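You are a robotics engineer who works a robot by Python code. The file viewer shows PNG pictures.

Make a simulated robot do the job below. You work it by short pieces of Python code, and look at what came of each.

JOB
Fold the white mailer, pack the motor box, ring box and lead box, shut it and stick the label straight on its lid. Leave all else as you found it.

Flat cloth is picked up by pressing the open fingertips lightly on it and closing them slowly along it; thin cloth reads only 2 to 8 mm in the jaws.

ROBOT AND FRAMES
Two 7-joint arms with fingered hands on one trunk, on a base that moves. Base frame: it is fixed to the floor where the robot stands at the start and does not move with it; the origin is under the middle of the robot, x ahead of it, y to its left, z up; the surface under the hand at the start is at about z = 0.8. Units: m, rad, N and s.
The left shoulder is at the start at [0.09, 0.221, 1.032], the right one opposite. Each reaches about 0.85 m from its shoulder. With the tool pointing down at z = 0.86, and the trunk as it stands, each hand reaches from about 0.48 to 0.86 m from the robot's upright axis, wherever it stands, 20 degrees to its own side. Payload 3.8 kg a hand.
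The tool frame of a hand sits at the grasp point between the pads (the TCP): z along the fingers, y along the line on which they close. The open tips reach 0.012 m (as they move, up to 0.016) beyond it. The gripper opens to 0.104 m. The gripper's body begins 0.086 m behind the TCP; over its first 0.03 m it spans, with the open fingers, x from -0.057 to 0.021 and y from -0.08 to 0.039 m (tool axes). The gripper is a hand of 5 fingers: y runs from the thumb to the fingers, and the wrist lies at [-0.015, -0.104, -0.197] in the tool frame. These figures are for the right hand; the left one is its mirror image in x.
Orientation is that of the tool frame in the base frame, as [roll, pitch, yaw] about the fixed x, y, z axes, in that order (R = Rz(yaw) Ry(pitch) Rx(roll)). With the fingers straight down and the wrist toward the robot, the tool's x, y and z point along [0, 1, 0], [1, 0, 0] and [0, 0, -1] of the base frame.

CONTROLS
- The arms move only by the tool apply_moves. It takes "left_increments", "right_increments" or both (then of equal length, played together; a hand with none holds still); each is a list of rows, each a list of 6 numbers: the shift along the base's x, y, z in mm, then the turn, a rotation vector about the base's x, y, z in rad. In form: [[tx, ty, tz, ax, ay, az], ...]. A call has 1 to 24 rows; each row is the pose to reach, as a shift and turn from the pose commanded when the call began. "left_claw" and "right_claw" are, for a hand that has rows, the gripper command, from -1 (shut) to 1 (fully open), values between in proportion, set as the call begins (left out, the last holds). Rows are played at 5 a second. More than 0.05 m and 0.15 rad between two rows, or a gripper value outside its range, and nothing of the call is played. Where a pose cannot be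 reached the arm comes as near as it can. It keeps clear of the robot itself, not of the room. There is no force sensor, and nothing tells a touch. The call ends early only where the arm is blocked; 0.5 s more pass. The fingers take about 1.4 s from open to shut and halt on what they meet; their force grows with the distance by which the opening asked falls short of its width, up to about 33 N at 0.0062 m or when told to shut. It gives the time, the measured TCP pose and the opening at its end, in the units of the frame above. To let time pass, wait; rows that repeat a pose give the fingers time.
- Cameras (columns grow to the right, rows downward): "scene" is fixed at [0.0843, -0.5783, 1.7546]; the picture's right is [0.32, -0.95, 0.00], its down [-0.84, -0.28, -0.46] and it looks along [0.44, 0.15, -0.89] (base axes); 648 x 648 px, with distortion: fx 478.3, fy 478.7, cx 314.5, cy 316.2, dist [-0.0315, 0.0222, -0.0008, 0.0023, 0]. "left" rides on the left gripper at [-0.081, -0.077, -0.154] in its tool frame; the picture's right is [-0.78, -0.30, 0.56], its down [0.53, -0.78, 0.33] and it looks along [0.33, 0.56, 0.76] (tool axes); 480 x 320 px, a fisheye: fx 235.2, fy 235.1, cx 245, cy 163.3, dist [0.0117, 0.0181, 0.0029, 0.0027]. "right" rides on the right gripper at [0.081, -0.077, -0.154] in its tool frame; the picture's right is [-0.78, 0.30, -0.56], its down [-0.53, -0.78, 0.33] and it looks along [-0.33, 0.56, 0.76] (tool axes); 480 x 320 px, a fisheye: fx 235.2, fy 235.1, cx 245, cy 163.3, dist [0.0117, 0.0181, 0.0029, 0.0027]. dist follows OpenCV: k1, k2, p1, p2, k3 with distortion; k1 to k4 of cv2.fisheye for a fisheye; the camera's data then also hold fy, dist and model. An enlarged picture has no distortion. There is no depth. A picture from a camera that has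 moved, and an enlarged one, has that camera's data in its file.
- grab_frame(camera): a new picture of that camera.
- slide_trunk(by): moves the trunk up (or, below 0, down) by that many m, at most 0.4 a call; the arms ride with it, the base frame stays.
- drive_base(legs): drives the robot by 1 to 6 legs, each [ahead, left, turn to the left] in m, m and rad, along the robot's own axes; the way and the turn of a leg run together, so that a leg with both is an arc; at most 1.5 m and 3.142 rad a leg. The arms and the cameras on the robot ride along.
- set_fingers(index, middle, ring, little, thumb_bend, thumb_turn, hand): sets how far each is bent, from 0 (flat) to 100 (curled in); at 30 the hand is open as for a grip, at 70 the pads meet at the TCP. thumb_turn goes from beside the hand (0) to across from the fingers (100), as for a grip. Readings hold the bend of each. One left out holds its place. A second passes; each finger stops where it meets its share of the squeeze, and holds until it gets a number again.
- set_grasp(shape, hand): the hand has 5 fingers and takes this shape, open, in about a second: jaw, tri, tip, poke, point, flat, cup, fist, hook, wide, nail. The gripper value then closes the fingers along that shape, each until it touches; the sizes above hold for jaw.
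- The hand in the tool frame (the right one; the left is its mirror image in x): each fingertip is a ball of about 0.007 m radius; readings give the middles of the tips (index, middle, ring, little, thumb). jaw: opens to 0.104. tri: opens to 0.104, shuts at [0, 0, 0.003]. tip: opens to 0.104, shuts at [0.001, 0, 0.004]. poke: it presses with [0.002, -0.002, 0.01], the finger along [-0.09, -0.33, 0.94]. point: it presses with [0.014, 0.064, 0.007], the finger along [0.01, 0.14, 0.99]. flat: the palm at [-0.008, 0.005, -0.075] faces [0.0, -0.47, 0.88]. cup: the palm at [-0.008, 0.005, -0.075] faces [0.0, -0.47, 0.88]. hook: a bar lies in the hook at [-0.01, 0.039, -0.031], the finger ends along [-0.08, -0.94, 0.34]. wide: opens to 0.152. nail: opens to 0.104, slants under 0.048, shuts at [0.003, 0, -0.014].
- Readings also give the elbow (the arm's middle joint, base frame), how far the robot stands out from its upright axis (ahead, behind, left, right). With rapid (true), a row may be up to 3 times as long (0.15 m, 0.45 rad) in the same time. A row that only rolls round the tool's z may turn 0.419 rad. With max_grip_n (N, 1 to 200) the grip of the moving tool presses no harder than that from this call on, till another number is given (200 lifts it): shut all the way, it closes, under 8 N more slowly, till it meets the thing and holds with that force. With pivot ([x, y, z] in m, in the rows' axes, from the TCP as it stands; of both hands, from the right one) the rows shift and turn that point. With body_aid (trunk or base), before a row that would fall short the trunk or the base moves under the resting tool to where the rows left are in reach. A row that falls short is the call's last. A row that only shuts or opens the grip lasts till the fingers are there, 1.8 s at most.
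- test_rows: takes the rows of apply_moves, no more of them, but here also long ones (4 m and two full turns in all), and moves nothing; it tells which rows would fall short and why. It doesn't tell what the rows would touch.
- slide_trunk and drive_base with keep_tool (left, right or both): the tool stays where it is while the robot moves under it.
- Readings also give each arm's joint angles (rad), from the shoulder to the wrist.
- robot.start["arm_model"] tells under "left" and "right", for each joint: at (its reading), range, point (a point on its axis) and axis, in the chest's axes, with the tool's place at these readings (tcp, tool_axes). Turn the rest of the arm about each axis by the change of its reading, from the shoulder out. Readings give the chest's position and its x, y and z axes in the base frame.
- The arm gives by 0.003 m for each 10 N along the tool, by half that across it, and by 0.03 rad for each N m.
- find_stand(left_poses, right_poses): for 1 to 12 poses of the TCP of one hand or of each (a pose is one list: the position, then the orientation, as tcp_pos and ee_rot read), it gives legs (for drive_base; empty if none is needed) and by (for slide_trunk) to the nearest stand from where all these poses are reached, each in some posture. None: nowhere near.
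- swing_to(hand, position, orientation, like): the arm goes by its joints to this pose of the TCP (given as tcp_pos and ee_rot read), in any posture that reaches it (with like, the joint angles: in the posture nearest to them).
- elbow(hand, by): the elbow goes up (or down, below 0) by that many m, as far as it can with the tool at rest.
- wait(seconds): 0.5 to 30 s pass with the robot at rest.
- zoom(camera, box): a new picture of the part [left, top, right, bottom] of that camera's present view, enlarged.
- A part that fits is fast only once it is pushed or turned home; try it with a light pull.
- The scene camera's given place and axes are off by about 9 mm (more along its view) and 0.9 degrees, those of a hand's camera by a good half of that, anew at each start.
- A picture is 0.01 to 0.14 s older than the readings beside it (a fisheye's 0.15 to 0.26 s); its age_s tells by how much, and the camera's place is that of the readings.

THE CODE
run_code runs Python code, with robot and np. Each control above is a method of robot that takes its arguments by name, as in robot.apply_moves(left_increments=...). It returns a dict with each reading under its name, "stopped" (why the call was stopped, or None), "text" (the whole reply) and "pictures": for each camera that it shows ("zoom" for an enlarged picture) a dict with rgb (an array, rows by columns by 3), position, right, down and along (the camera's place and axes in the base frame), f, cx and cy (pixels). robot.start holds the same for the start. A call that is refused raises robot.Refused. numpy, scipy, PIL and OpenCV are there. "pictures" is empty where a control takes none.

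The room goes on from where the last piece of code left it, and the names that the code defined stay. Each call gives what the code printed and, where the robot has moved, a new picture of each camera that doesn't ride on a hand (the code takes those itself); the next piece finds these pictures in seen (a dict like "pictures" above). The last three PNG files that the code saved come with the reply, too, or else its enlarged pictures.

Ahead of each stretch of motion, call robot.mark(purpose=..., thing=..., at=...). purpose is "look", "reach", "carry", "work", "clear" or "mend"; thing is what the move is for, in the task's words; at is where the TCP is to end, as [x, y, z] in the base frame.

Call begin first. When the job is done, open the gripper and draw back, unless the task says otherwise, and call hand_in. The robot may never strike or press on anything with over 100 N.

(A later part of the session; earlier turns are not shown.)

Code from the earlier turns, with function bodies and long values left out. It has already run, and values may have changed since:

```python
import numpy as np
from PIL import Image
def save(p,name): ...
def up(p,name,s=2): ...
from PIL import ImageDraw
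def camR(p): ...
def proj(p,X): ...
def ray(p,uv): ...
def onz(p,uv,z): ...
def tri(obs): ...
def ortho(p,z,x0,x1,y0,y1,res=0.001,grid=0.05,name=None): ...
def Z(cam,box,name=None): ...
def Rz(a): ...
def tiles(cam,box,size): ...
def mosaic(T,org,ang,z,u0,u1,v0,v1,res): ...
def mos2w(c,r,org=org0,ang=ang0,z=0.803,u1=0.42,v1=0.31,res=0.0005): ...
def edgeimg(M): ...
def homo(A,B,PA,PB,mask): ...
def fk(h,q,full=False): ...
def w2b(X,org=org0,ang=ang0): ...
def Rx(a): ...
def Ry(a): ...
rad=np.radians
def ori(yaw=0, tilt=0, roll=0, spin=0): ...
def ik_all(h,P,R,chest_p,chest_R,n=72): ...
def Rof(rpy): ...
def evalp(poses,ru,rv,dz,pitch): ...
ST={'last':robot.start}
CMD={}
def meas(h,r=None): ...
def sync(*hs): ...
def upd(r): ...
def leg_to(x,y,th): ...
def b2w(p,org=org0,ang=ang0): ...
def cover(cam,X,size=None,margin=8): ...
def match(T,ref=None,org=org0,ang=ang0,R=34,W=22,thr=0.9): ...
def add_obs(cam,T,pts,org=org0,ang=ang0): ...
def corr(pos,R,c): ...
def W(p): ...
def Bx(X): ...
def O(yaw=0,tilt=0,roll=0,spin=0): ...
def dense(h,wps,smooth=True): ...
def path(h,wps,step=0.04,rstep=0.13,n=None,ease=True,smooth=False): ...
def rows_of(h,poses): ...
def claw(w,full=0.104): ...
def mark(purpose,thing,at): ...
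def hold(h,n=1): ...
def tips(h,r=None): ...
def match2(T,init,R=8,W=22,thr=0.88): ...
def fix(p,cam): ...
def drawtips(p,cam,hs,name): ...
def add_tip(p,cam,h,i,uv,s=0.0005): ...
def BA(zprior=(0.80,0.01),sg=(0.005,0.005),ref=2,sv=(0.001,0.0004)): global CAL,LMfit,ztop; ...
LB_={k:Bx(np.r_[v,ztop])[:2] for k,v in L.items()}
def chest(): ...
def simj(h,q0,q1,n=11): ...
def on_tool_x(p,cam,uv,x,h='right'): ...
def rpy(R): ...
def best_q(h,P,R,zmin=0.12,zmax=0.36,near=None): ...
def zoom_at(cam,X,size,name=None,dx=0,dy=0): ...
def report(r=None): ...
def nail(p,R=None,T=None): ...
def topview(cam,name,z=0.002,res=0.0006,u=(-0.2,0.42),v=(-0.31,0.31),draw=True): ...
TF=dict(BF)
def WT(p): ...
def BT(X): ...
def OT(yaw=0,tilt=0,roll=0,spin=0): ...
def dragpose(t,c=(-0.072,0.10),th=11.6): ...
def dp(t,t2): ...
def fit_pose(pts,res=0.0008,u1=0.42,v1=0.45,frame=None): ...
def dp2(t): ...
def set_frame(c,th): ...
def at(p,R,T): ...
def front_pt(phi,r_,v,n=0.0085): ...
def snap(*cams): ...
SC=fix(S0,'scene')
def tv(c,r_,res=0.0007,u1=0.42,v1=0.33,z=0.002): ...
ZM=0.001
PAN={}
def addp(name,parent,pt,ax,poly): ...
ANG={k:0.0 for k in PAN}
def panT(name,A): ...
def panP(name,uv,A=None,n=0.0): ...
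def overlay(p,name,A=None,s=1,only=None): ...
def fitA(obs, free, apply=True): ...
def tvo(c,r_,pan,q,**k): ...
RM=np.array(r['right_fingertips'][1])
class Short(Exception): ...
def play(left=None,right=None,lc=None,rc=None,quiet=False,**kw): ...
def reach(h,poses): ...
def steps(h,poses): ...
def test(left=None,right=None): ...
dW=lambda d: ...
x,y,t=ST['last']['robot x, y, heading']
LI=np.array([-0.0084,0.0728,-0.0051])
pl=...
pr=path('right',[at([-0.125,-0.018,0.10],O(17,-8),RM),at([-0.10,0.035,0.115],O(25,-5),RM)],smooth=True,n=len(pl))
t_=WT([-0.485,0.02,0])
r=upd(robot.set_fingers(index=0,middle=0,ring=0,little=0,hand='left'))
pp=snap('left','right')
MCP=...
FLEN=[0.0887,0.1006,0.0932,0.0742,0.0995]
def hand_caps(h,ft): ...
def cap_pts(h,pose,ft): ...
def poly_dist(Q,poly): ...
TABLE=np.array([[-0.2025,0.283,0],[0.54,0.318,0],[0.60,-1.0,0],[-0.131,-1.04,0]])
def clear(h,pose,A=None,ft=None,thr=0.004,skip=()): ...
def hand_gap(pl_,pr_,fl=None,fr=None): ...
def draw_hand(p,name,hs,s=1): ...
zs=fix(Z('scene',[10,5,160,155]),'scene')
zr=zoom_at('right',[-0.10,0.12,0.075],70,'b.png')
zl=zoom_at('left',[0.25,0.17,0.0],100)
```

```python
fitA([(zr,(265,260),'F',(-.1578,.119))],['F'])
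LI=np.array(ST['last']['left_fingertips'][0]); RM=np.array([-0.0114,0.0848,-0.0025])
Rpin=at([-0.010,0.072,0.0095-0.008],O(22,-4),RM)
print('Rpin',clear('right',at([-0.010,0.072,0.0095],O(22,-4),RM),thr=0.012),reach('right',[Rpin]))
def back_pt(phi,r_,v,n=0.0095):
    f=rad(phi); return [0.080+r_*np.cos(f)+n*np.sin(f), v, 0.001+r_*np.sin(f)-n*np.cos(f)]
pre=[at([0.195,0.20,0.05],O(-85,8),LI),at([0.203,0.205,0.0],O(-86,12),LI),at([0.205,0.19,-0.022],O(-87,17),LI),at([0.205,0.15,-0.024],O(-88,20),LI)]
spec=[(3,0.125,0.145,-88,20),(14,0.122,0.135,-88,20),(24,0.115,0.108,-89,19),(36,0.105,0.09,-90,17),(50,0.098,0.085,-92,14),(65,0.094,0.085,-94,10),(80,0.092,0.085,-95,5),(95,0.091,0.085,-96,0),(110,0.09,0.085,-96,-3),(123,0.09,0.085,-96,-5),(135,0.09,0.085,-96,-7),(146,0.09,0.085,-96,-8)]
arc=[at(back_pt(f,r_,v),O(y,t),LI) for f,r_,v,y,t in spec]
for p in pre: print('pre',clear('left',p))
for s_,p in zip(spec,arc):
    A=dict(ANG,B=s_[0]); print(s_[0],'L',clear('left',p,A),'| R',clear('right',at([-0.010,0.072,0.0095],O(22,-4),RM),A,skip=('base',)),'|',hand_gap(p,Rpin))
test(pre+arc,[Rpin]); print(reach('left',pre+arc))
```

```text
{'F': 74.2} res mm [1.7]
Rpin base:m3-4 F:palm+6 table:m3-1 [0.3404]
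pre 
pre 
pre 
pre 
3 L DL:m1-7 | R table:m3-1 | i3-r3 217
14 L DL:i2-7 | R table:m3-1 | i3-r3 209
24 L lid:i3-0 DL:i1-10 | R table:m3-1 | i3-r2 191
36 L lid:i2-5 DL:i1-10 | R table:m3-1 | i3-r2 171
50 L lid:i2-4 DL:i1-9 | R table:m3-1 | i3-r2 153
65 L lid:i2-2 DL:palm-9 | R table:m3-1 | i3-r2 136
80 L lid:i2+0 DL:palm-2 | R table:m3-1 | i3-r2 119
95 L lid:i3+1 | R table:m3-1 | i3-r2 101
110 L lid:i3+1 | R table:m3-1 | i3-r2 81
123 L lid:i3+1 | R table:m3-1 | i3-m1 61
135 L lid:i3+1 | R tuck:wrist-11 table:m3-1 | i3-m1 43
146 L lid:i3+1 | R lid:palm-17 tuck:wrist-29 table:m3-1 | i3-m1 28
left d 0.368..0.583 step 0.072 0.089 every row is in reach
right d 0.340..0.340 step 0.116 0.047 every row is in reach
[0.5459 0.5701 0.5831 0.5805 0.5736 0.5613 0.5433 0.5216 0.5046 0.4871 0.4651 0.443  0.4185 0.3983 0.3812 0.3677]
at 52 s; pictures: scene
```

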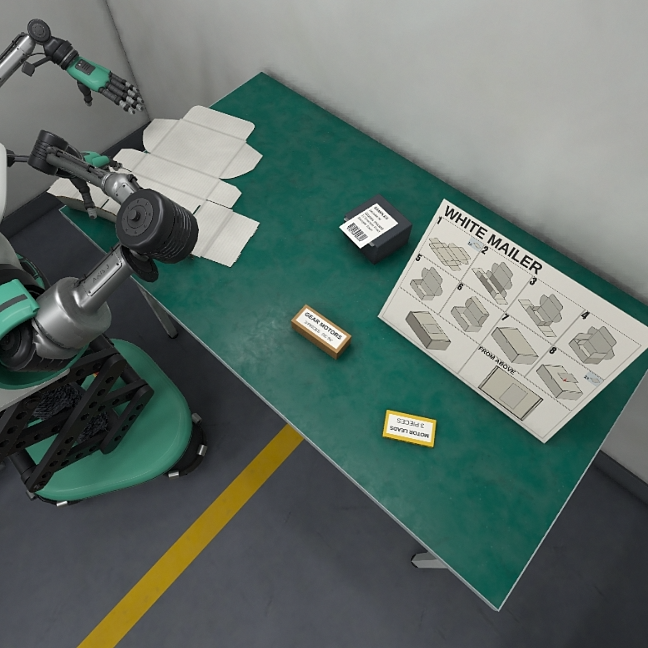

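```python
print(ST['last']['right_fingertips'])
RM=np.array(ST['last']['right_fingertips'][1]); Rp=O(22,-4)
pl=path('left',pre,step=0.04,smooth=True)
pr=path('right',[at([-0.009,0.072,0.06],Rp,RM),at([-0.009,0.072,0.016],Rp,RM)],n=len(pl)-2)+[at([-0.009,0.072,0.007],Rp,RM),at([-0.009,0.072,0.001],Rp,RM)]
mark('reach','white mailer back wall',pl[-1][0])
r=play(pl,pr); print(tips('right'))
mark('work','white mailer back wall',arc[7][0])
r=play(arc[:8],None); print(tips('left'),tips('right'))
ANG['B']=95
pp=snap('left','right'); overlay(pp['left'],'l.png',s=2); overlay(pp['right'],'r.png',s=2); zs=zoom_at('scene',[0.05,0,0.1],240); overlay(zs,'a.png')
```

```text
[[0.0077, 0.0743, -0.0045], [-0.0067, 0.0792, 0.0019], [-0.0297, 0.0795, -0.0092], [-0.0484, 0.0672, -0.0261], [-0.0175, -0.0751, -0.0095]]
left tcp [ 0.2142  0.233  -0.0804] err mm [ 0.5  1.6 -0.3] rot [ 0.002  0.002 -0.001] w 0.1564 q [ 0.95  0.88 -0.42  0.92  1.94 -1.45 -1.55] elb [-0.1  0.4  0.1]
right tcp [-0.0846  0.0493  0.0145] err mm [0.1 0.7 6. ] rot [ 0.007 -0.022  0.   ] w 0.1364 q [ 2.2   0.24 -1.88  2.18  1.1  -1.01  1.42] elb [-0.22 -0.3   0.33]
[[-0.0184  0.0843  0.0155]
 [-0.0082  0.0735  0.0099]
 [ 0.0006  0.0517  0.02  ]
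 [-0.0031  0.0301  0.0375]
 [-0.1472  0.0052  0.0275]]
left tcp [0.1039 0.1799 0.0668] err mm [ 0.9  1.4 -0.6] rot [-0.001 -0.003  0.01 ] w 0.1545 q [ 1.    1.21 -0.47  1.76  1.87 -1.5  -0.9 ] elb [-0.13  0.46  0.17]
right tcp [-0.0839  0.0471  0.0139] err mm [ 0.8 -1.6  5.4] rot [ 0.007 -0.022 -0.005] w 0.1353 q [ 2.21  0.24 -1.88  2.18  1.1  -1.02  1.42] elb [-0.21 -0.3   0.33]
[[0.0893 0.0865 0.0897]
 [0.1034 0.072  0.0871]
 [0.1269 0.0791 0.0913]
 [0.1505 0.0991 0.104 ]
 [0.1241 0.251  0.0726]] [[-0.0176  0.0818  0.0149]
 [-0.006   0.0691  0.0104]
 [ 0.0013  0.0491  0.0194]
 [-0.0025  0.0275  0.0369]
 [-0.1451  0.0024  0.0263]]
at 57 s; pictures: scene, l.png, r.png, a.png
```

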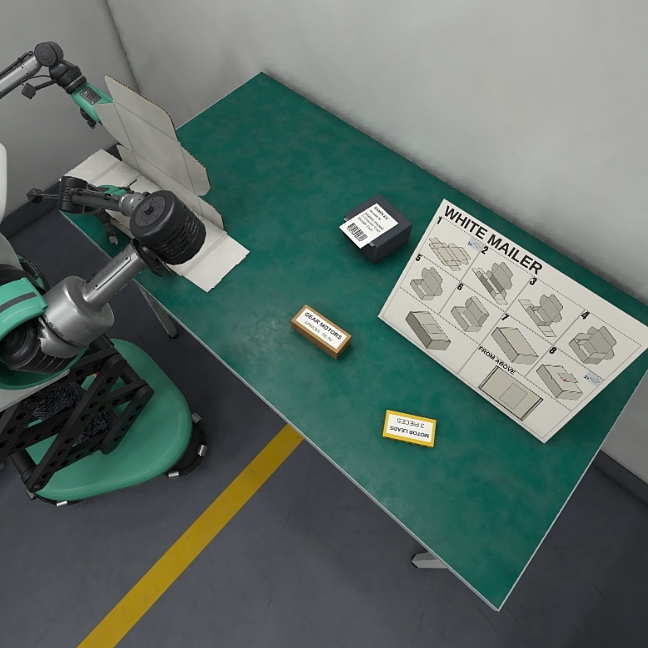

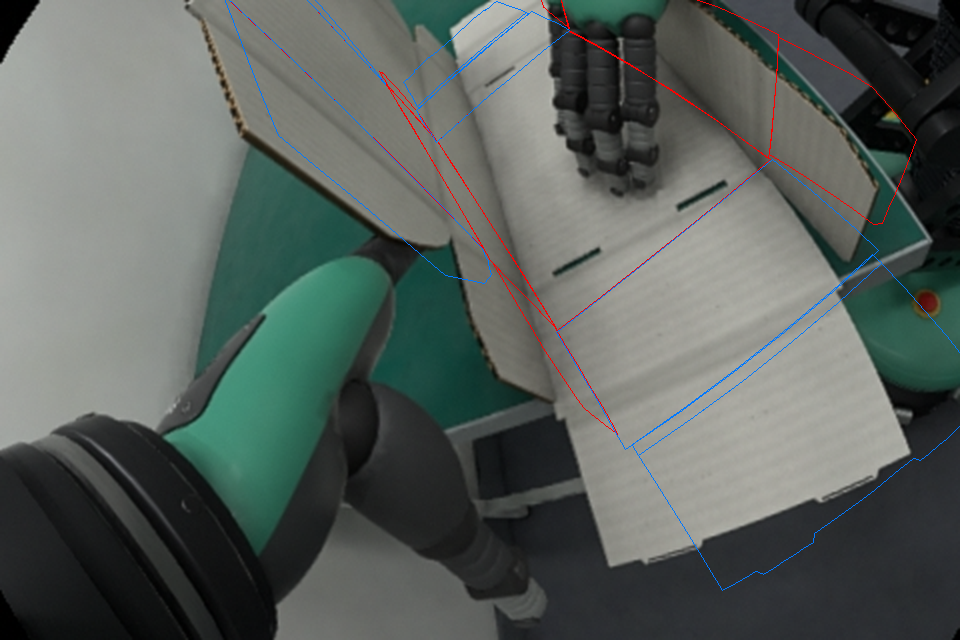

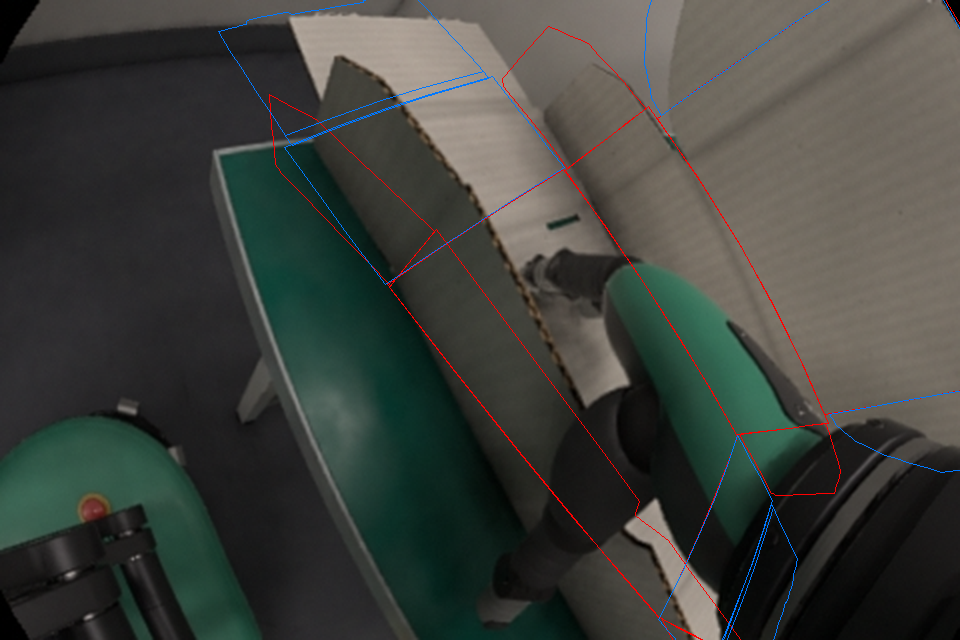

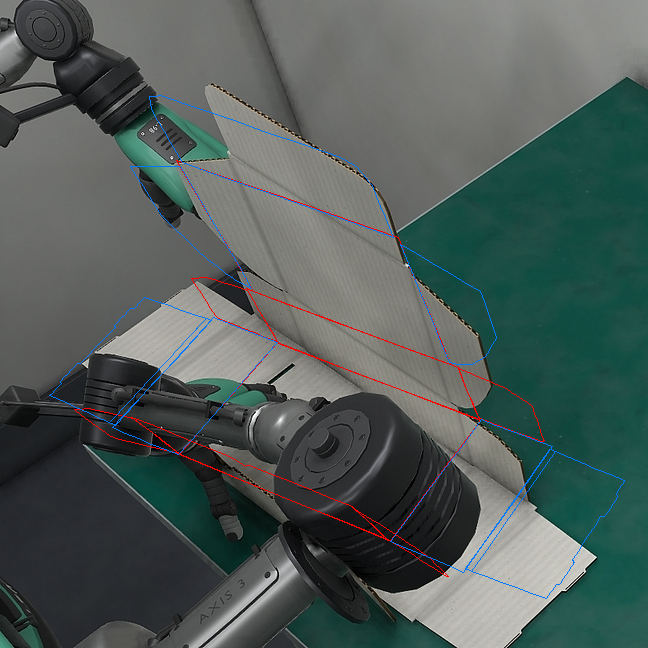

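```python
zl1=zoom_at('left',[0.0,0.10,0.0],110,'a.png'); zl2=zoom_at('left',[0.09,0.16,0.06],150,'b.png'); 
zs2=zoom_at('scene',[0.0,-0.2,0.04],130,'c.png')
```

```text
at 57 s; pictures: a.png, b.png, c.png
```

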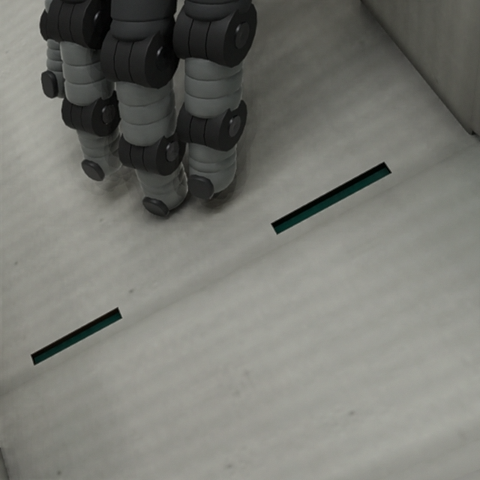

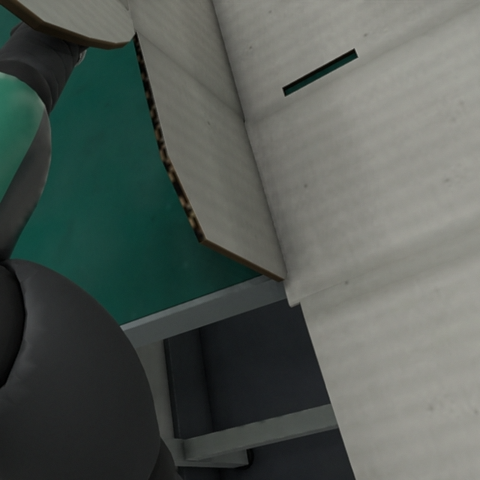

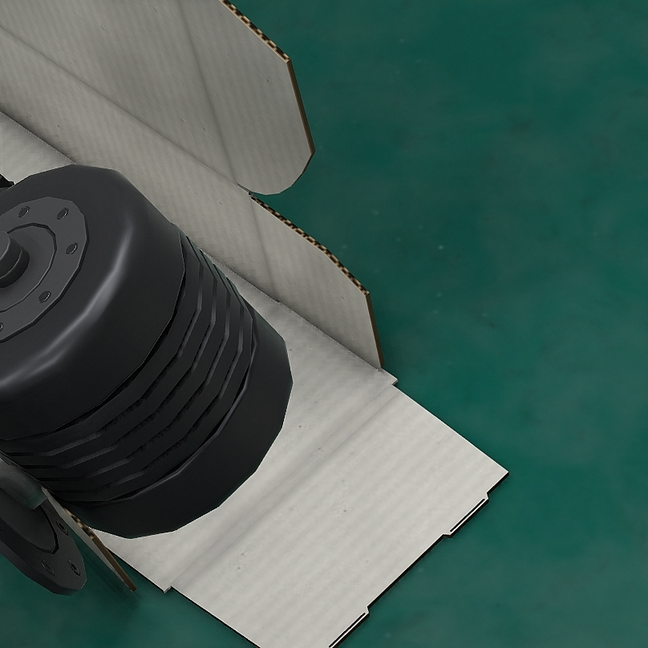

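```python
ob=[(zl1,(76.5,336),'base',(.042,.115)),(zl1,(331.5,198),'base',(-.042,.115)),(zs2,(508,471),'IR',LB_['P1']),(zs2,(397,380),'OR',LB_['P3']),(zs2,(164,590),'OR',LB_['P4']),(zl2,(290,305),'OL',LB_['Q3']),
 (zl2,(203,239),'BL',(.1397,.194)),(zl2,(167,166),'BL',(.1524,.169)),(zs2,(366,292),'BR',(.1397,-.194)),(zs2,(252,195),'B',(.1578,-.119)),(zs2,(288,59),'DR',(.2825,-.1797)),(zs2,(313,151),'DR',(.2265,-.1797)),(zs,(208,87),'tuck',(.383,.098)),(zs,(406,265),'lid',(.314,-.111)),(zs,(229,153),'lid',(.314,.111)),(zs,(179,163),'DL',(.2825,.1797))]
fitA(ob,['du','dv','th','B','BL','lid','DL','DR'])
print(tips('left'),tips('right'))
print(clear('left',meas('left')),'|',clear('right',meas('right')))
```

```text
{'du': -21.6, 'dv': -11.3, 'th': -13.5, 'B': 87.9, 'BL': 3.5, 'lid': 1.9, 'DL': 13.7, 'DR': -0.5} res mm [2.3 2.2 1.7 1.3 2.2 1.4 2.6 0.8 2.2 0.2 1.2 1.2 3.  3.3 1.4 2. ]
frame in T [-0.0438  0.0994  0.0007] 6.346807708655586
[[0.0851 0.121  0.0897]
 [0.1022 0.1102 0.0871]
 [0.1233 0.1225 0.0913]
 [0.1416 0.1474 0.104 ]
 [0.0805 0.2891 0.0726]] [[-0.0178  0.0915  0.0149]
 [-0.0035  0.0818  0.0104]
 [ 0.0082  0.0641  0.0194]
 [ 0.0095  0.0422  0.0369]
 [-0.1233 -0.0154  0.0263]]
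B:i3+3 lid:i3+1 DL:i2-4 | base:m3+1 F:t1-5 table:m3+4
at 57 s; pictures: none, as the robot has not moved
```

```python
spec=[(92,0.09,0.112,-88,0),(102,0.09,0.102,-93,-2),(114,0.09,0.097,-96,-4),(126,0.09,0.095,-96,-6),(137,0.09,0.095,-96,-7),(146,0.09,0.095,-96,-8)]
arc=[at(back_pt(f,r_,v),O(y,t),LI) for f,r_,v,y,t in spec]
for s_,p in zip(spec,arc):
    A=dict(ANG,B=s_[0],DL=5); print(s_[0],'L',clear('left',p,A),'| R',clear('right',meas('right'),A,skip=('base',)),'|',hand_gap(p,meas('right')))
test(arc,None)
mark('work','white mailer back wall',arc[-1][0])
r=play(arc,None); print(tips('left'),tips('right'))
ANG['B']=143
pp=snap('left','right'); overlay(pp['left'],'l.png',s=2); overlay(pp['right'],'r.png',s=2); zs=zoom_at('scene',[0.0,0,0.07],220); overlay(zs,'a.png')
```

```text
92 L  | R F:t1-5 table:m3+4 | i3-r2 96
102 L  | R F:t1-5 table:m3+4 | i3-r2 80
114 L  | R F:t1-5 table:m3+4 | i3-r2 62
126 L  | R F:t1-5 table:m3+4 | i3-r2 46
137 L lid:i3+4 | R F:t1-5 lid:wrist-21 tuck:wrist-41 table:m3+4 | i3-m2 30
146 L B:i3+4 lid:i3+3 | R F:t1-5 B:l3-0 lid:palm-17 tuck:cam-18 table:m3+4 | i3-m2 18
left d 0.406..0.467 step 0.019 0.096 every row is in reach
left tcp [0.0342 0.192  0.0521] err mm [1.7 0.9 4.5] rot [-0.016 -0.003  0.015] w 0.1577 q [ 1.01  1.2  -0.51  1.91  1.82 -1.59 -0.94] elb [-0.21  0.44  0.16]
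right tcp [-0.0758  0.0444  0.0133] err mm [-0.5  0.7  4.8] rot [ 0.012 -0.017  0.003] w 0.1356 q [ 2.21  0.24 -1.88  2.18  1.1  -1.02  1.41] elb [-0.12 -0.33  0.33]
[[0.0171 0.0919 0.0666]
 [0.0342 0.0824 0.0595]
 [0.0575 0.0891 0.0643]
 [0.0808 0.1074 0.0797]
 [0.0538 0.262  0.0668]] [[-0.0198  0.094   0.0141]
 [-0.0063  0.0891  0.009 ]
 [ 0.0064  0.0668  0.0186]
 [ 0.008   0.0449  0.0361]
 [-0.1165 -0.021   0.0284]]
at 60 s; pictures: scene, l.png, r.png, a.png
```

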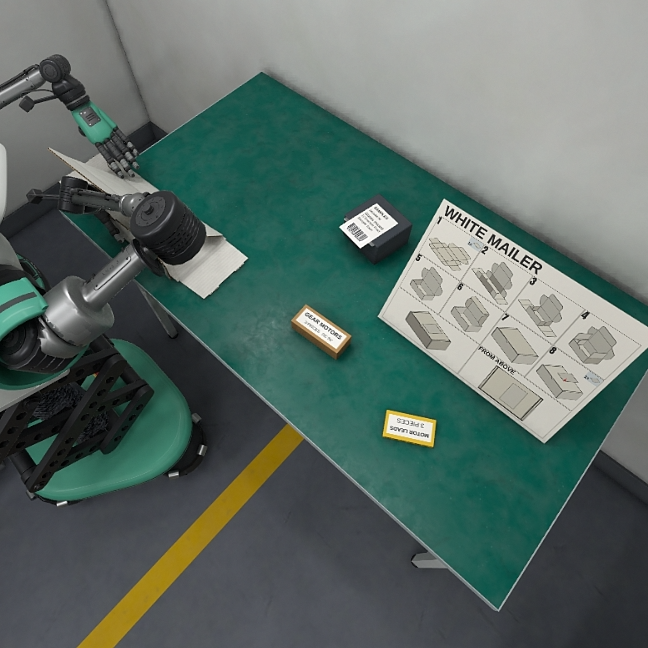

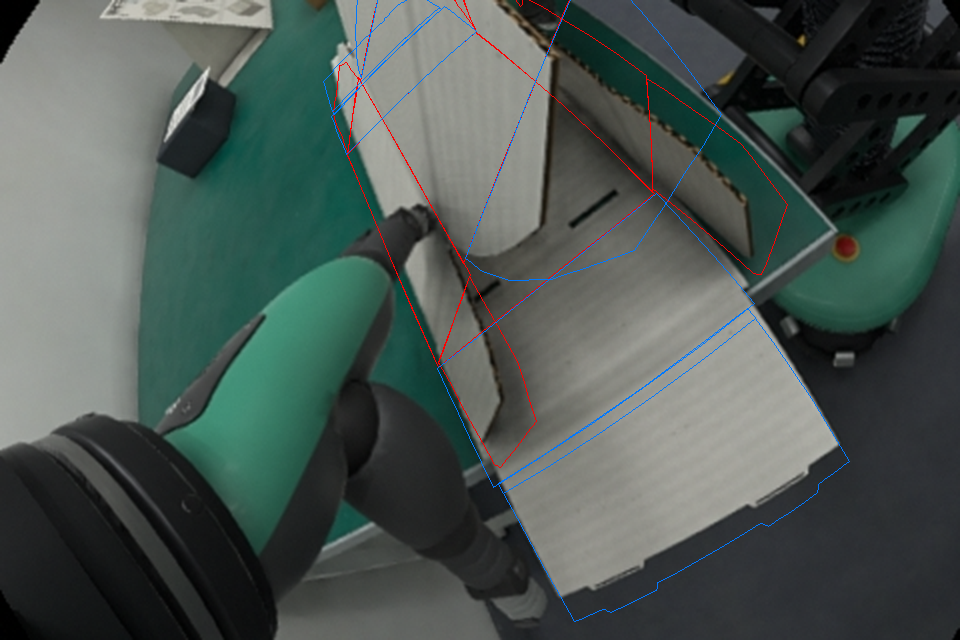

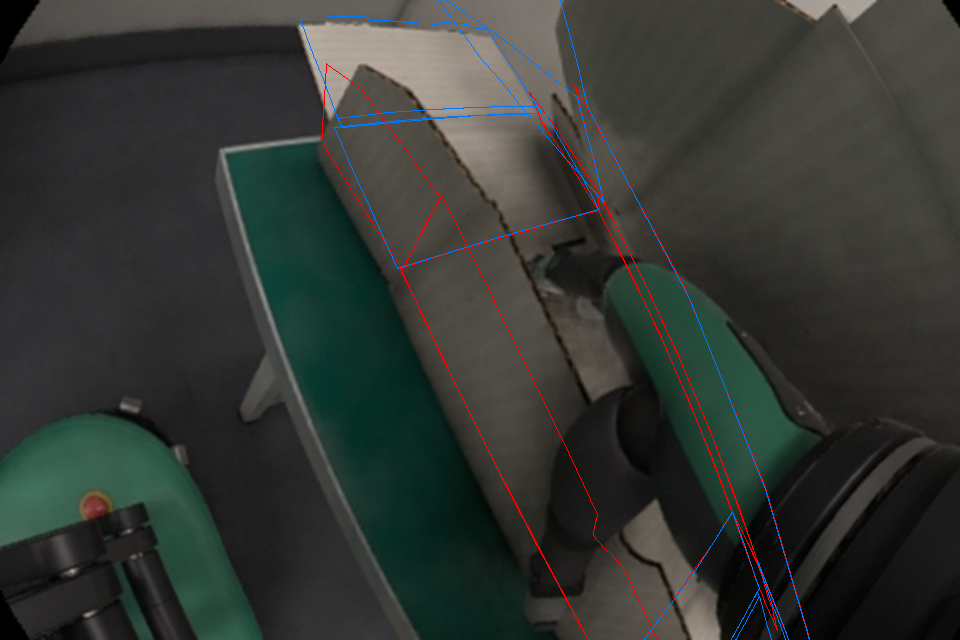

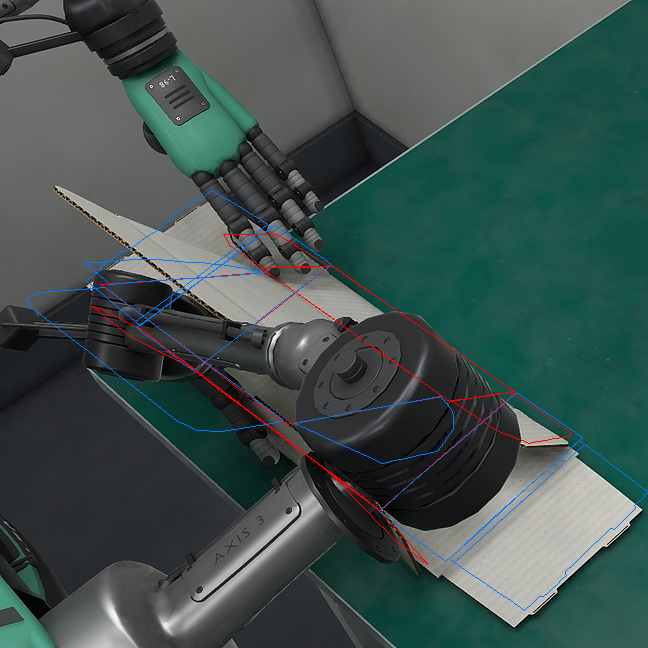

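```python
zl1=zoom_at('left',[0.0,0.12,0.03],150,'a.png'); zl2=zoom_at('left',[0.03,0.17,0.03],130,'b.png'); zs2=zoom_at('scene',[0.0,-0.2,0.03],120,'c.png')
```

```text
at 60 s; pictures: a.png, b.png, c.png
```

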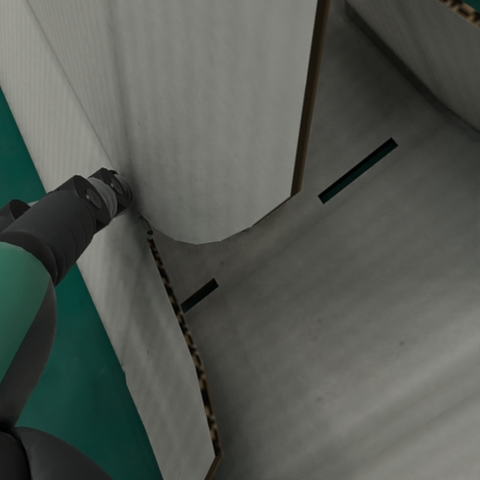

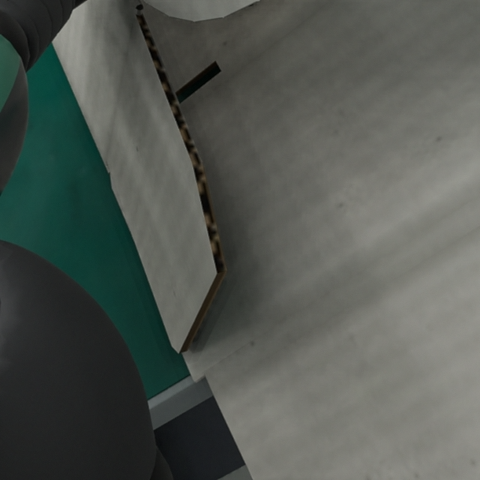

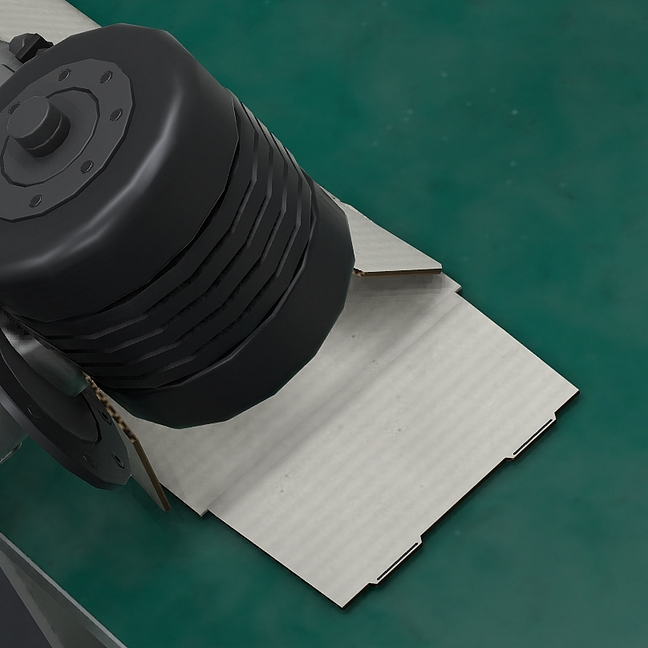

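```python
ob=[(zl1,(358,171),'base',(-.042,.115)),(zl1,(216,282),'base',(.0255,.115)),(zs2,(579,391),'IR',LB_['P1']),(zs2,(341,606),'IR',LB_['P2']),(zs2,(462,288),'OR',LB_['P3']),(zs2,(201,514),'OR',LB_['P4']),(zl2,(195,381),'OL',LB_['Q3']),
 (zl2,(222,272),'BL',(.1397,.194)),(zl2,(198,170),'BL',(.1524,.169)),(zl2,(184,351),'BL',(.087,.194)),(zl1,(147,222),'B',(.1578,.119)),(zs2,(364,273),'BR',(.1397,-.194)),(zs2,(441,271),'BR',(.087,-.194))]
fitA(ob,['du','dv','th','B','BL','BR'])
print(tips('left'),tips('right'))
```

```text
{'du': -11.0, 'dv': -8.5, 'th': -1.2, 'B': 136.3, 'BL': -3.0, 'BR': -4.1} res mm [1.3 1.8 1.2 3.  0.8 2.3 1.2 1.2 0.8 1.8 4.7 2.1 1.5]
frame in T [-0.0537  0.0897  0.0007] 5.141771683567306
[[0.026  0.101  0.0666]
 [0.0433 0.0918 0.0595]
 [0.0664 0.099  0.0643]
 [0.0893 0.1179 0.0797]
 [0.0591 0.2718 0.0668]] [[-0.011   0.1023  0.0141]
 [ 0.0027  0.0977  0.009 ]
 [ 0.0158  0.0757  0.0186]
 [ 0.0178  0.0538  0.0361]
 [-0.1052 -0.0147  0.0284]]
at 60 s; pictures: none, as the robot has not moved
```

```python
P1_,R1_=CMD['left']
r=play([(P1_+dW([-0.004,0,-0.009]),R1_),(P1_+dW([-0.007,0,-0.016]),R1_)],None); print(tips('left'),tips('right'))
zl2=zoom_at('left',[0.04,0.17,0.03],140,'b.png'); zs2=zoom_at('scene',[0.0,-0.2,0.03],120,'c.png')
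```

```text
left tcp [0.0368 0.2022 0.0406] err mm [4.6 1.7 9. ] rot [-0.048  0.002  0.035] w 0.1591 q [ 0.94  1.23 -0.5   1.93  1.84 -1.53 -0.96] elb [-0.22  0.44  0.16]
right tcp [-0.0674  0.0525  0.0132] err mm [-2.   1.7  4.7] rot [ 0.013 -0.018  0.007] w 0.1365 q [ 2.21  0.24 -1.88  2.18  1.1  -1.01  1.41] elb [-0.1  -0.33  0.33]
[[0.022  0.1011 0.0592]
 [0.0415 0.094  0.0509]
 [0.0644 0.1007 0.0559]
 [0.087  0.1205 0.0705]
 [0.0536 0.2733 0.053 ]] [[-0.0127  0.1036  0.0141]
 [ 0.001   0.099   0.009 ]
 [ 0.0142  0.077   0.0186]
 [ 0.0163  0.0552  0.036 ]
 [-0.099  -0.0202  0.0321]]
at 61 s; pictures: scene, b.png, c.png
```

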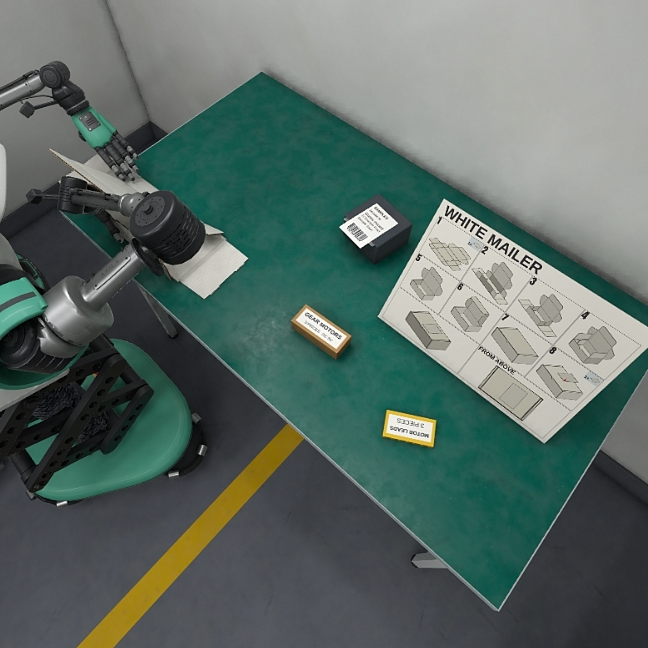

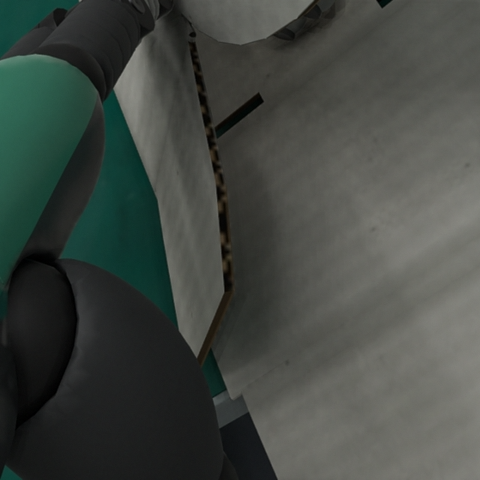

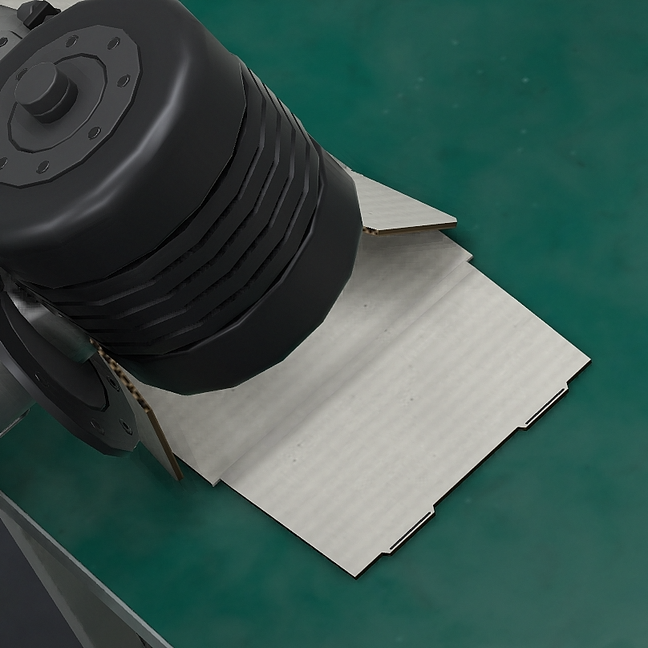

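```python
spec=[(140,0.088,0.10,-96,-7),(126,0.09,0.10,-96,-6),(110,0.09,0.10,-96,-5),(94,0.09,0.10,-96,-5),(78,0.09,0.105,-95,-5),(62,0.09,0.125,-94,-5)]
arc=[at(back_pt(f,r_,v),O(y,t),LI) for f,r_,v,y,t in spec]
test(arc,None)
mark('clear','white mailer back wall',arc[-1][0])
r=play(arc,None); print(tips('left'),tips('right'))
ANG.update(B=72,BL=-8,BR=-8,lid=0,DL=0,F=80)
pp=snap('left','right'); overlay(pp['left'],'l.png',s=2); overlay(pp['right'],'r.png',s=2); zs=zoom_at('scene',[0.05,0,0.1],240); overlay(zs,'a.png')
```

```text
left d 0.409..0.520 step 0.031 0.027 every row is in reach
left tcp [0.1495 0.22   0.0591] err mm [ 0.5 -1.1 -0.2] rot [-0.001 -0.004  0.003] w 0.1569 q [ 1.31  0.87 -0.63  1.36  1.66 -1.77 -1.16] elb [-0.13  0.38  0.15]
right tcp [-0.0668  0.0524  0.0133] err mm [-1.4  1.5  4.8] rot [ 0.013 -0.018  0.007] w 0.1381 q [ 2.21  0.24 -1.88  2.18  1.1  -1.01  1.41] elb [-0.1  -0.32  0.33]
[[0.1322 0.1237 0.0762]
 [0.1522 0.1118 0.0699]
 [0.1751 0.1181 0.075 ]
 [0.198  0.1375 0.0896]
 [0.1675 0.2908 0.0712]] [[-0.0121  0.1034  0.0142]
 [ 0.0016  0.0988  0.0091]
 [ 0.0148  0.0768  0.0187]
 [ 0.0169  0.055   0.0361]
 [-0.1091 -0.0146  0.03  ]]
at 62 s; pictures: scene, l.png, r.png, a.png
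```

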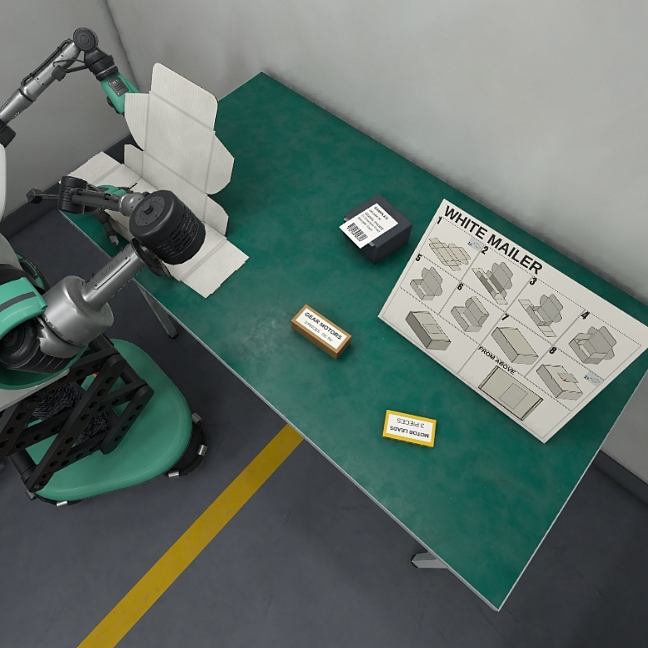

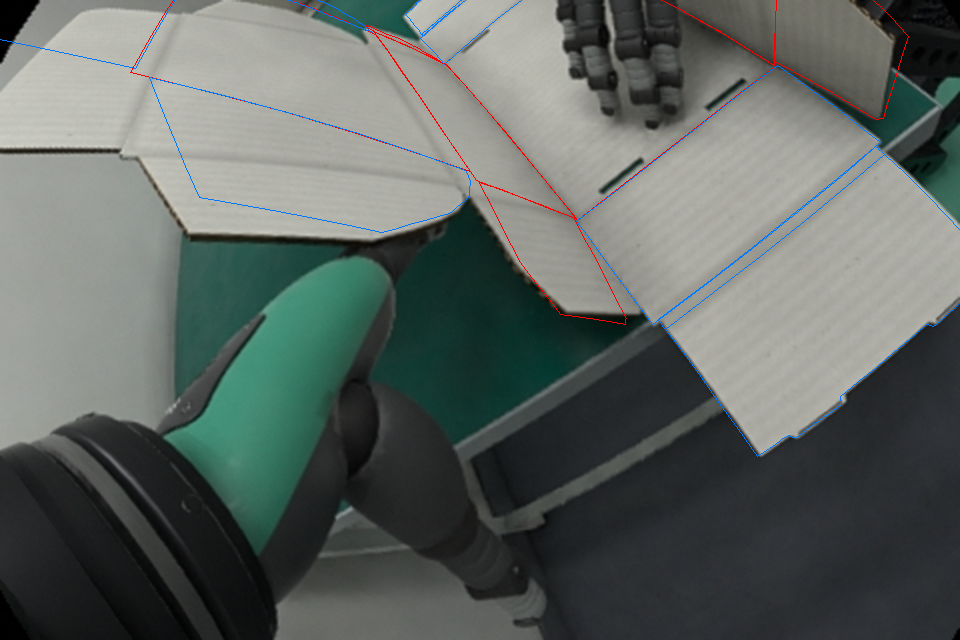

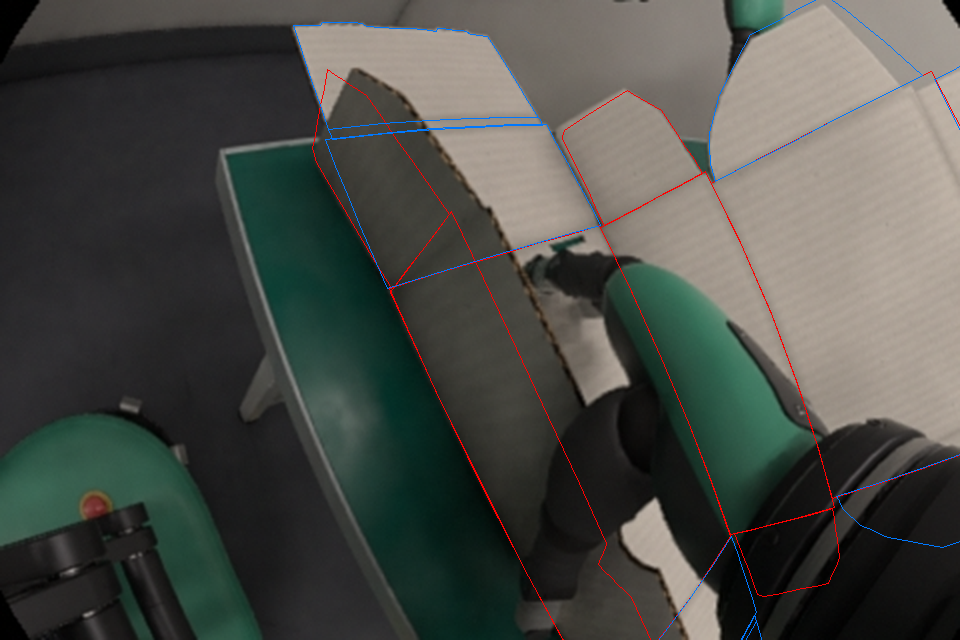

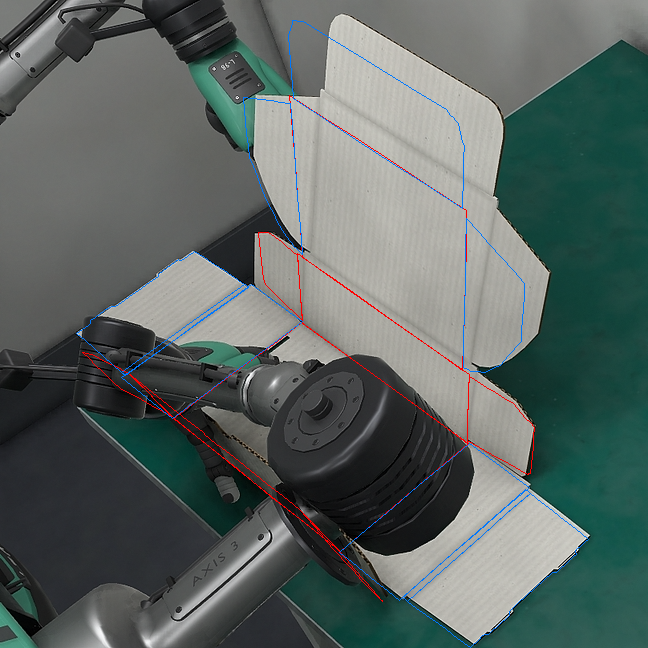

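```python
pL=pp['left']; pR=pp['right']
ob=[(zs,(588,536),'IR',LB_['P1']),(zs,(475,642),'IR',LB_['P2']),(zs,(193,252),'IL',(.074,.284)),(pL,(379.5,226.5),'IL',(.074,.284)),(pL,(311,88),'base',(.042,.115)),(pL,(363,46.5),'base',(-.042,.115)),
(zs,(497,198),'lid',(.314,-.111)),(zs,(322,90),'lid',(.314,.111)),(pL,(60,77),'lid',(.314,.111)),(zs,(548,272),'DR',(.2825,-.1797)),(zs,(256,96),'DL',(.2825,.1797)),(pL,(94,118),'DL',(.2825,.1797)),
(zs,(534,426),'BR',(.1397,-.194)),(zs,(255,234),'BL',(.1397,.194)),(pL,(283,156),'BL',(.1397,.194)),(pL,(234,97.5),'B',(.1578,.119)),(pR,(352,86),'B',(.1578,.119)),(pR,(245,104),'F',(-.1578,.119)),(pR,(177,35),'FL',(-.1397,.194)),(zs,(502,128),'tuck',(.366,-.106))]
fitA(ob,['du','dv','th','B','BL','BR','lid','DL','DR','F','FL','tuck'])
print(clear('left',meas('left'),thr=0.012),'|',clear('right',meas('right')))
```

```text
{'du': 1.5, 'dv': -0.2, 'th': 0.7, 'B': 65.6, 'BL': -1.4, 'BR': -0.1, 'lid': -2.7, 'DL': 12.2, 'DR': 2.4, 'F': 90.0, 'FL': -7.9, 'tuck': 0.3} res mm [3.1 2.2 0.2 1.5 0.3 0.7 1.  1.7 0.8 0.3 1.4 0.5 0.5 0.9 0.8 0.4 0.4 0.6 1.6 4.6]
frame in T [-0.0522  0.0896  0.0007] 5.866967585652907
lid:i3+11 DL:i1+7 | base:m3-1 table:m3+2
at 62 s; pictures: none, as the robot has not moved
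```

```python
FTL=np.array(ST['last']['left_fingertips']); FTR=np.array(ST['last']['right_fingertips']); print(FTL,FTR)
def pan_gap(h,pose,pan,A,ft):
    X,rr,nm=cap_pts(h,pose,ft); R,t=panT(pan,A); Q=(X-t)@R; d=poly_dist(Q,PAN[pan][3])-rr-0.0013; i=np.argmin(d); return d[i],nm[i],Q[i]
def push_pose(h,pan,A,q,R,ft,ref,gap=0.0):
    # bring the hand along the panel's normal, from its outer side, until it touches
    Rp,t=panT(pan,A); n=Rp[:,2]; T=np.array(ft[ref]); off=0.07
    for _ in range(40):
        pose=at(panP(pan,q,A)-n*off,R,T); d,nm,Q=pan_gap(h,pose,pan,A,ft)
        if abs(d-gap)<2e-4: break
        off-=(d-gap)
    return pose,nm,Q
def ear_path(h,ear,spec,ft,A0,verbose=True):
    su=1 if ear[0]=='B' else -1; sv=1 if ear[1]=='L' else -1; out=[]
    for e,hh,rho,ref,o in spec:
        A=dict(A0); A[ear]=e
        pose,nm,Q=push_pose(h,ear,A,(su*(0.080+hh),sv*(0.1185+rho)),O(*o),ft,ref); out.append(pose)
        if verbose: print(e,nm,'h %.3f rho %.3f'%(abs(Q[0])-0.08,abs(Q[1])-0.1185),'tip',Bx(pose[0]+pose[1]@ft[ref]).round(3),clear(h,pose,A,ft,skip=(ear,),thr=0.006),'d %.2f'%reach(h,[pose])[0])
    return out
A0=dict(ANG,F=75)
specB=[(-3,0.04,0.055,0,(-90,-15)),(15,0.04,0.055,0,(-88,-17)),(35,0.04,0.055,0,(-82,-21)),(55,0.038,0.058,0,(-74,-25)),(75,0.036,0.062,0,(-65,-29)),(95,0.034,0.052,1,(-55,-32)),(115,0.032,0.052,1,(-44,-34)),(132,0.03,0.052,1,(-35,-35)),(147,0.03,0.052,1,(-27,-36)),(160,0.03,0.052,1,(-22,-36))]
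earB=ear_path('left','BL',specB,FTL,A0)
RM=FTR[1]; Rp=O(85,2.8); Rpin=at([0.0,-0.02,0.0095],Rp,RM); print(clear('right',Rpin,A0,thr=0.01),[hand_gap(p,Rpin) for p in earB[-3:]])
```

```text
[[-0.0107  0.0953 -0.0255]
 [ 0.01    0.1064 -0.0201]
 [ 0.0325  0.0982 -0.0244]
 [ 0.0541  0.0761 -0.037 ]
 [ 0.0133 -0.0727 -0.0058]] [[ 0.0077  0.0743 -0.0045]
 [-0.0042  0.0827  0.0002]
 [-0.0297  0.0795 -0.0092]
 [-0.0484  0.0672 -0.0261]
 [-0.0279 -0.0749 -0.0132]]
-3 i2 h 0.064 rho 0.077 tip [0.117 0.172 0.028]  d 0.50
15 i2 h 0.061 rho 0.075 tip [0.096 0.175 0.038]  d 0.47
35 i2 h 0.054 rho 0.067 tip [0.075 0.169 0.047]  d 0.43
55 i3 h 0.038 rho 0.058 tip [0.057 0.159 0.053]  d 0.40
75 i3 h 0.036 rho 0.062 tip [0.042 0.143 0.058]  d 0.37
95 i3 h 0.035 rho 0.076 tip [0.046 0.127 0.054]  d 0.35
115 i3 h 0.034 rho 0.076 tip [0.047 0.105 0.051]  d 0.34
132 m3 h 0.030 rho 0.052 tip [0.052 0.09  0.047]  d 0.34
147 m3 h 0.030 rho 0.052 tip [0.06  0.08  0.043]  d 0.35
160 m3 h 0.030 rho 0.052 tip [0.069 0.073 0.039]  d 0.36
base:m3-0 OR:t3+5 table:m3+3 ['i3-m2 94', 'i3-r2 82', 'i3-r2 77']
at 62 s; pictures: none, as the robot has not moved
```

```python
specB=[(-3,0.04,0.055,0,(-90,-15)),(15,0.04,0.055,0,(-88,-17)),(35,0.04,0.055,0,(-82,-21)),(55,0.038,0.058,0,(-74,-25)),(75,0.036,0.06,0,(-65,-29)),(95,0.034,0.06,0,(-55,-32)),(115,0.032,0.062,0,(-44,-34)),(132,0.03,0.066,0,(-35,-35)),(147,0.03,0.05,1,(-27,-36)),(162,0.03,0.052,1,(-22,-36))]
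earB=ear_path('left','BL',specB,FTL,A0)
LI=FTL[0]
pl=path('left',[at([0.137,0.16,0.065],O(-92,-9),LI),at([0.13,0.175,0.04],O(-90,-14),LI)],smooth=True,n=4)
RM=np.array([-0.009,0.083,-0.001])
pr=path('right',[at([0.005,0.09,0.05],O(37,-5),RM),at([0.015,0.07,0.105],O(42,-4),RM),at([0.01,0.015,0.11],O(66,0),RM),at([0.0,-0.015,0.06],O(84,2),RM),at([0.0,-0.02,0.025],O(85,2.8),RM)],smooth=True,step=0.045,rstep=0.14)
ftr=FTR.copy(); ftr[4]=[-0.0175,-0.075,-0.0095]
for p in pr: print('R',clear('right',p,dict(ANG,F=80),ftr,thr=0.006))
for p in pl: print('L',clear('left',p,ANG,FTL,thr=0.006))
test(pl+path('left',[pl[-1]]+earB)[4:],pr)
```

```text
-3 i2 h 0.064 rho 0.077 tip [0.117 0.172 0.028]  d 0.50
15 i2 h 0.061 rho 0.075 tip [0.096 0.175 0.038]  d 0.47
35 i2 h 0.054 rho 0.067 tip [0.075 0.169 0.047]  d 0.43
55 i3 h 0.038 rho 0.058 tip [0.057 0.159 0.053]  d 0.40
75 i3 h 0.036 rho 0.060 tip [0.044 0.143 0.057]  d 0.37
95 i3 h 0.034 rho 0.060 tip [0.039 0.122 0.057]  d 0.36
115 i3 h 0.032 rho 0.062 tip [0.039 0.1   0.055]  d 0.35
132 m3 h 0.027 rho 0.042 tip [0.04  0.083 0.052]  d 0.35
147 m3 h 0.030 rho 0.050 tip [0.061 0.081 0.043]  d 0.35
162 m3 h 0.030 rho 0.052 tip [0.07  0.072 0.038]  d 0.36
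R 
R 
R 
R 
R 
R 
R 
R 
R 
R 
L 
L 
L 
L 
left d 0.348..0.526 step 0.086 0.251 every row is in reach
right d 0.336..0.372 step 0.038 0.134 every row is in reach
at 62 s; pictures: scene
```

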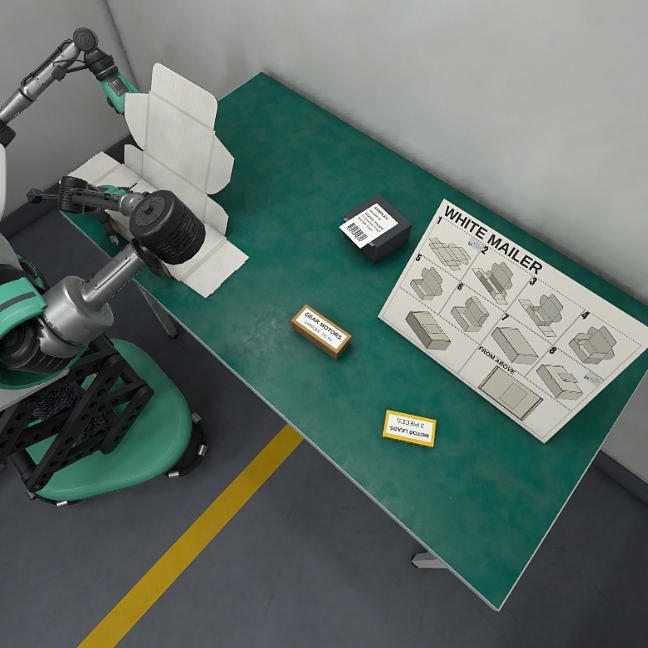

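```python
def pathf(start,wps,**k):
    CMD['tmp']=start; return path('tmp',wps,**k)
pr=[at([-0.010,0.097,0.02],O(37,-4),RM)]
pr+=pathf(pr[0],[at([-0.012,0.09,0.055],O(38,-5),RM),at([0.0,0.07,0.105],O(43,-4),RM),at([0.005,0.015,0.11],O(66,0),RM),at([0.0,-0.015,0.06],O(84,2),RM),at([0.0,-0.02,0.025],O(85,2.8),RM)],smooth=True,step=0.045,rstep=0.14)
mark('reach','white mailer left back ear',pl[-1][0])
r=play(pl,pr); print(r['right_fingertips'],tips('right'))
pp=snap('left','right'); ANG['F']=75; overlay(pp['left'],'l.png',s=2); overlay(pp['right'],'r.png',s=2)
```

```text
left tcp [0.1425 0.2713 0.0399] err mm [ 1.8 -2.4  1.5] rot [-0.006 -0.004  0.   ] w 0.157 q [ 1.27  0.99 -0.67  1.42  1.58 -1.75 -1.14] elb [-0.15  0.4   0.16]
right tcp [-0.0157 -0.1035  0.0223] err mm [ 0.5 -1.7  2.3] rot [-0.     0.003 -0.004] w 0.1352 q [ 1.9   0.92 -1.69  2.07  1.92 -0.87 -0.58] elb [-0.2  -0.49  0.24]
[[0.0077, 0.0743, -0.0045], [-0.0054, 0.0794, 0.002], [-0.03, 0.0804, -0.0093], [-0.0484, 0.0672, -0.0261], [-0.0295, -0.0707, -0.0106]] [[-0.0166 -0.0291  0.0304]
 [-0.0031 -0.0249  0.0241]
 [ 0.0215 -0.0267  0.0354]
 [ 0.0386 -0.0423  0.0515]
 [ 0.0072 -0.177   0.0293]]
at 66 s; pictures: scene, l.png, r.png
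```

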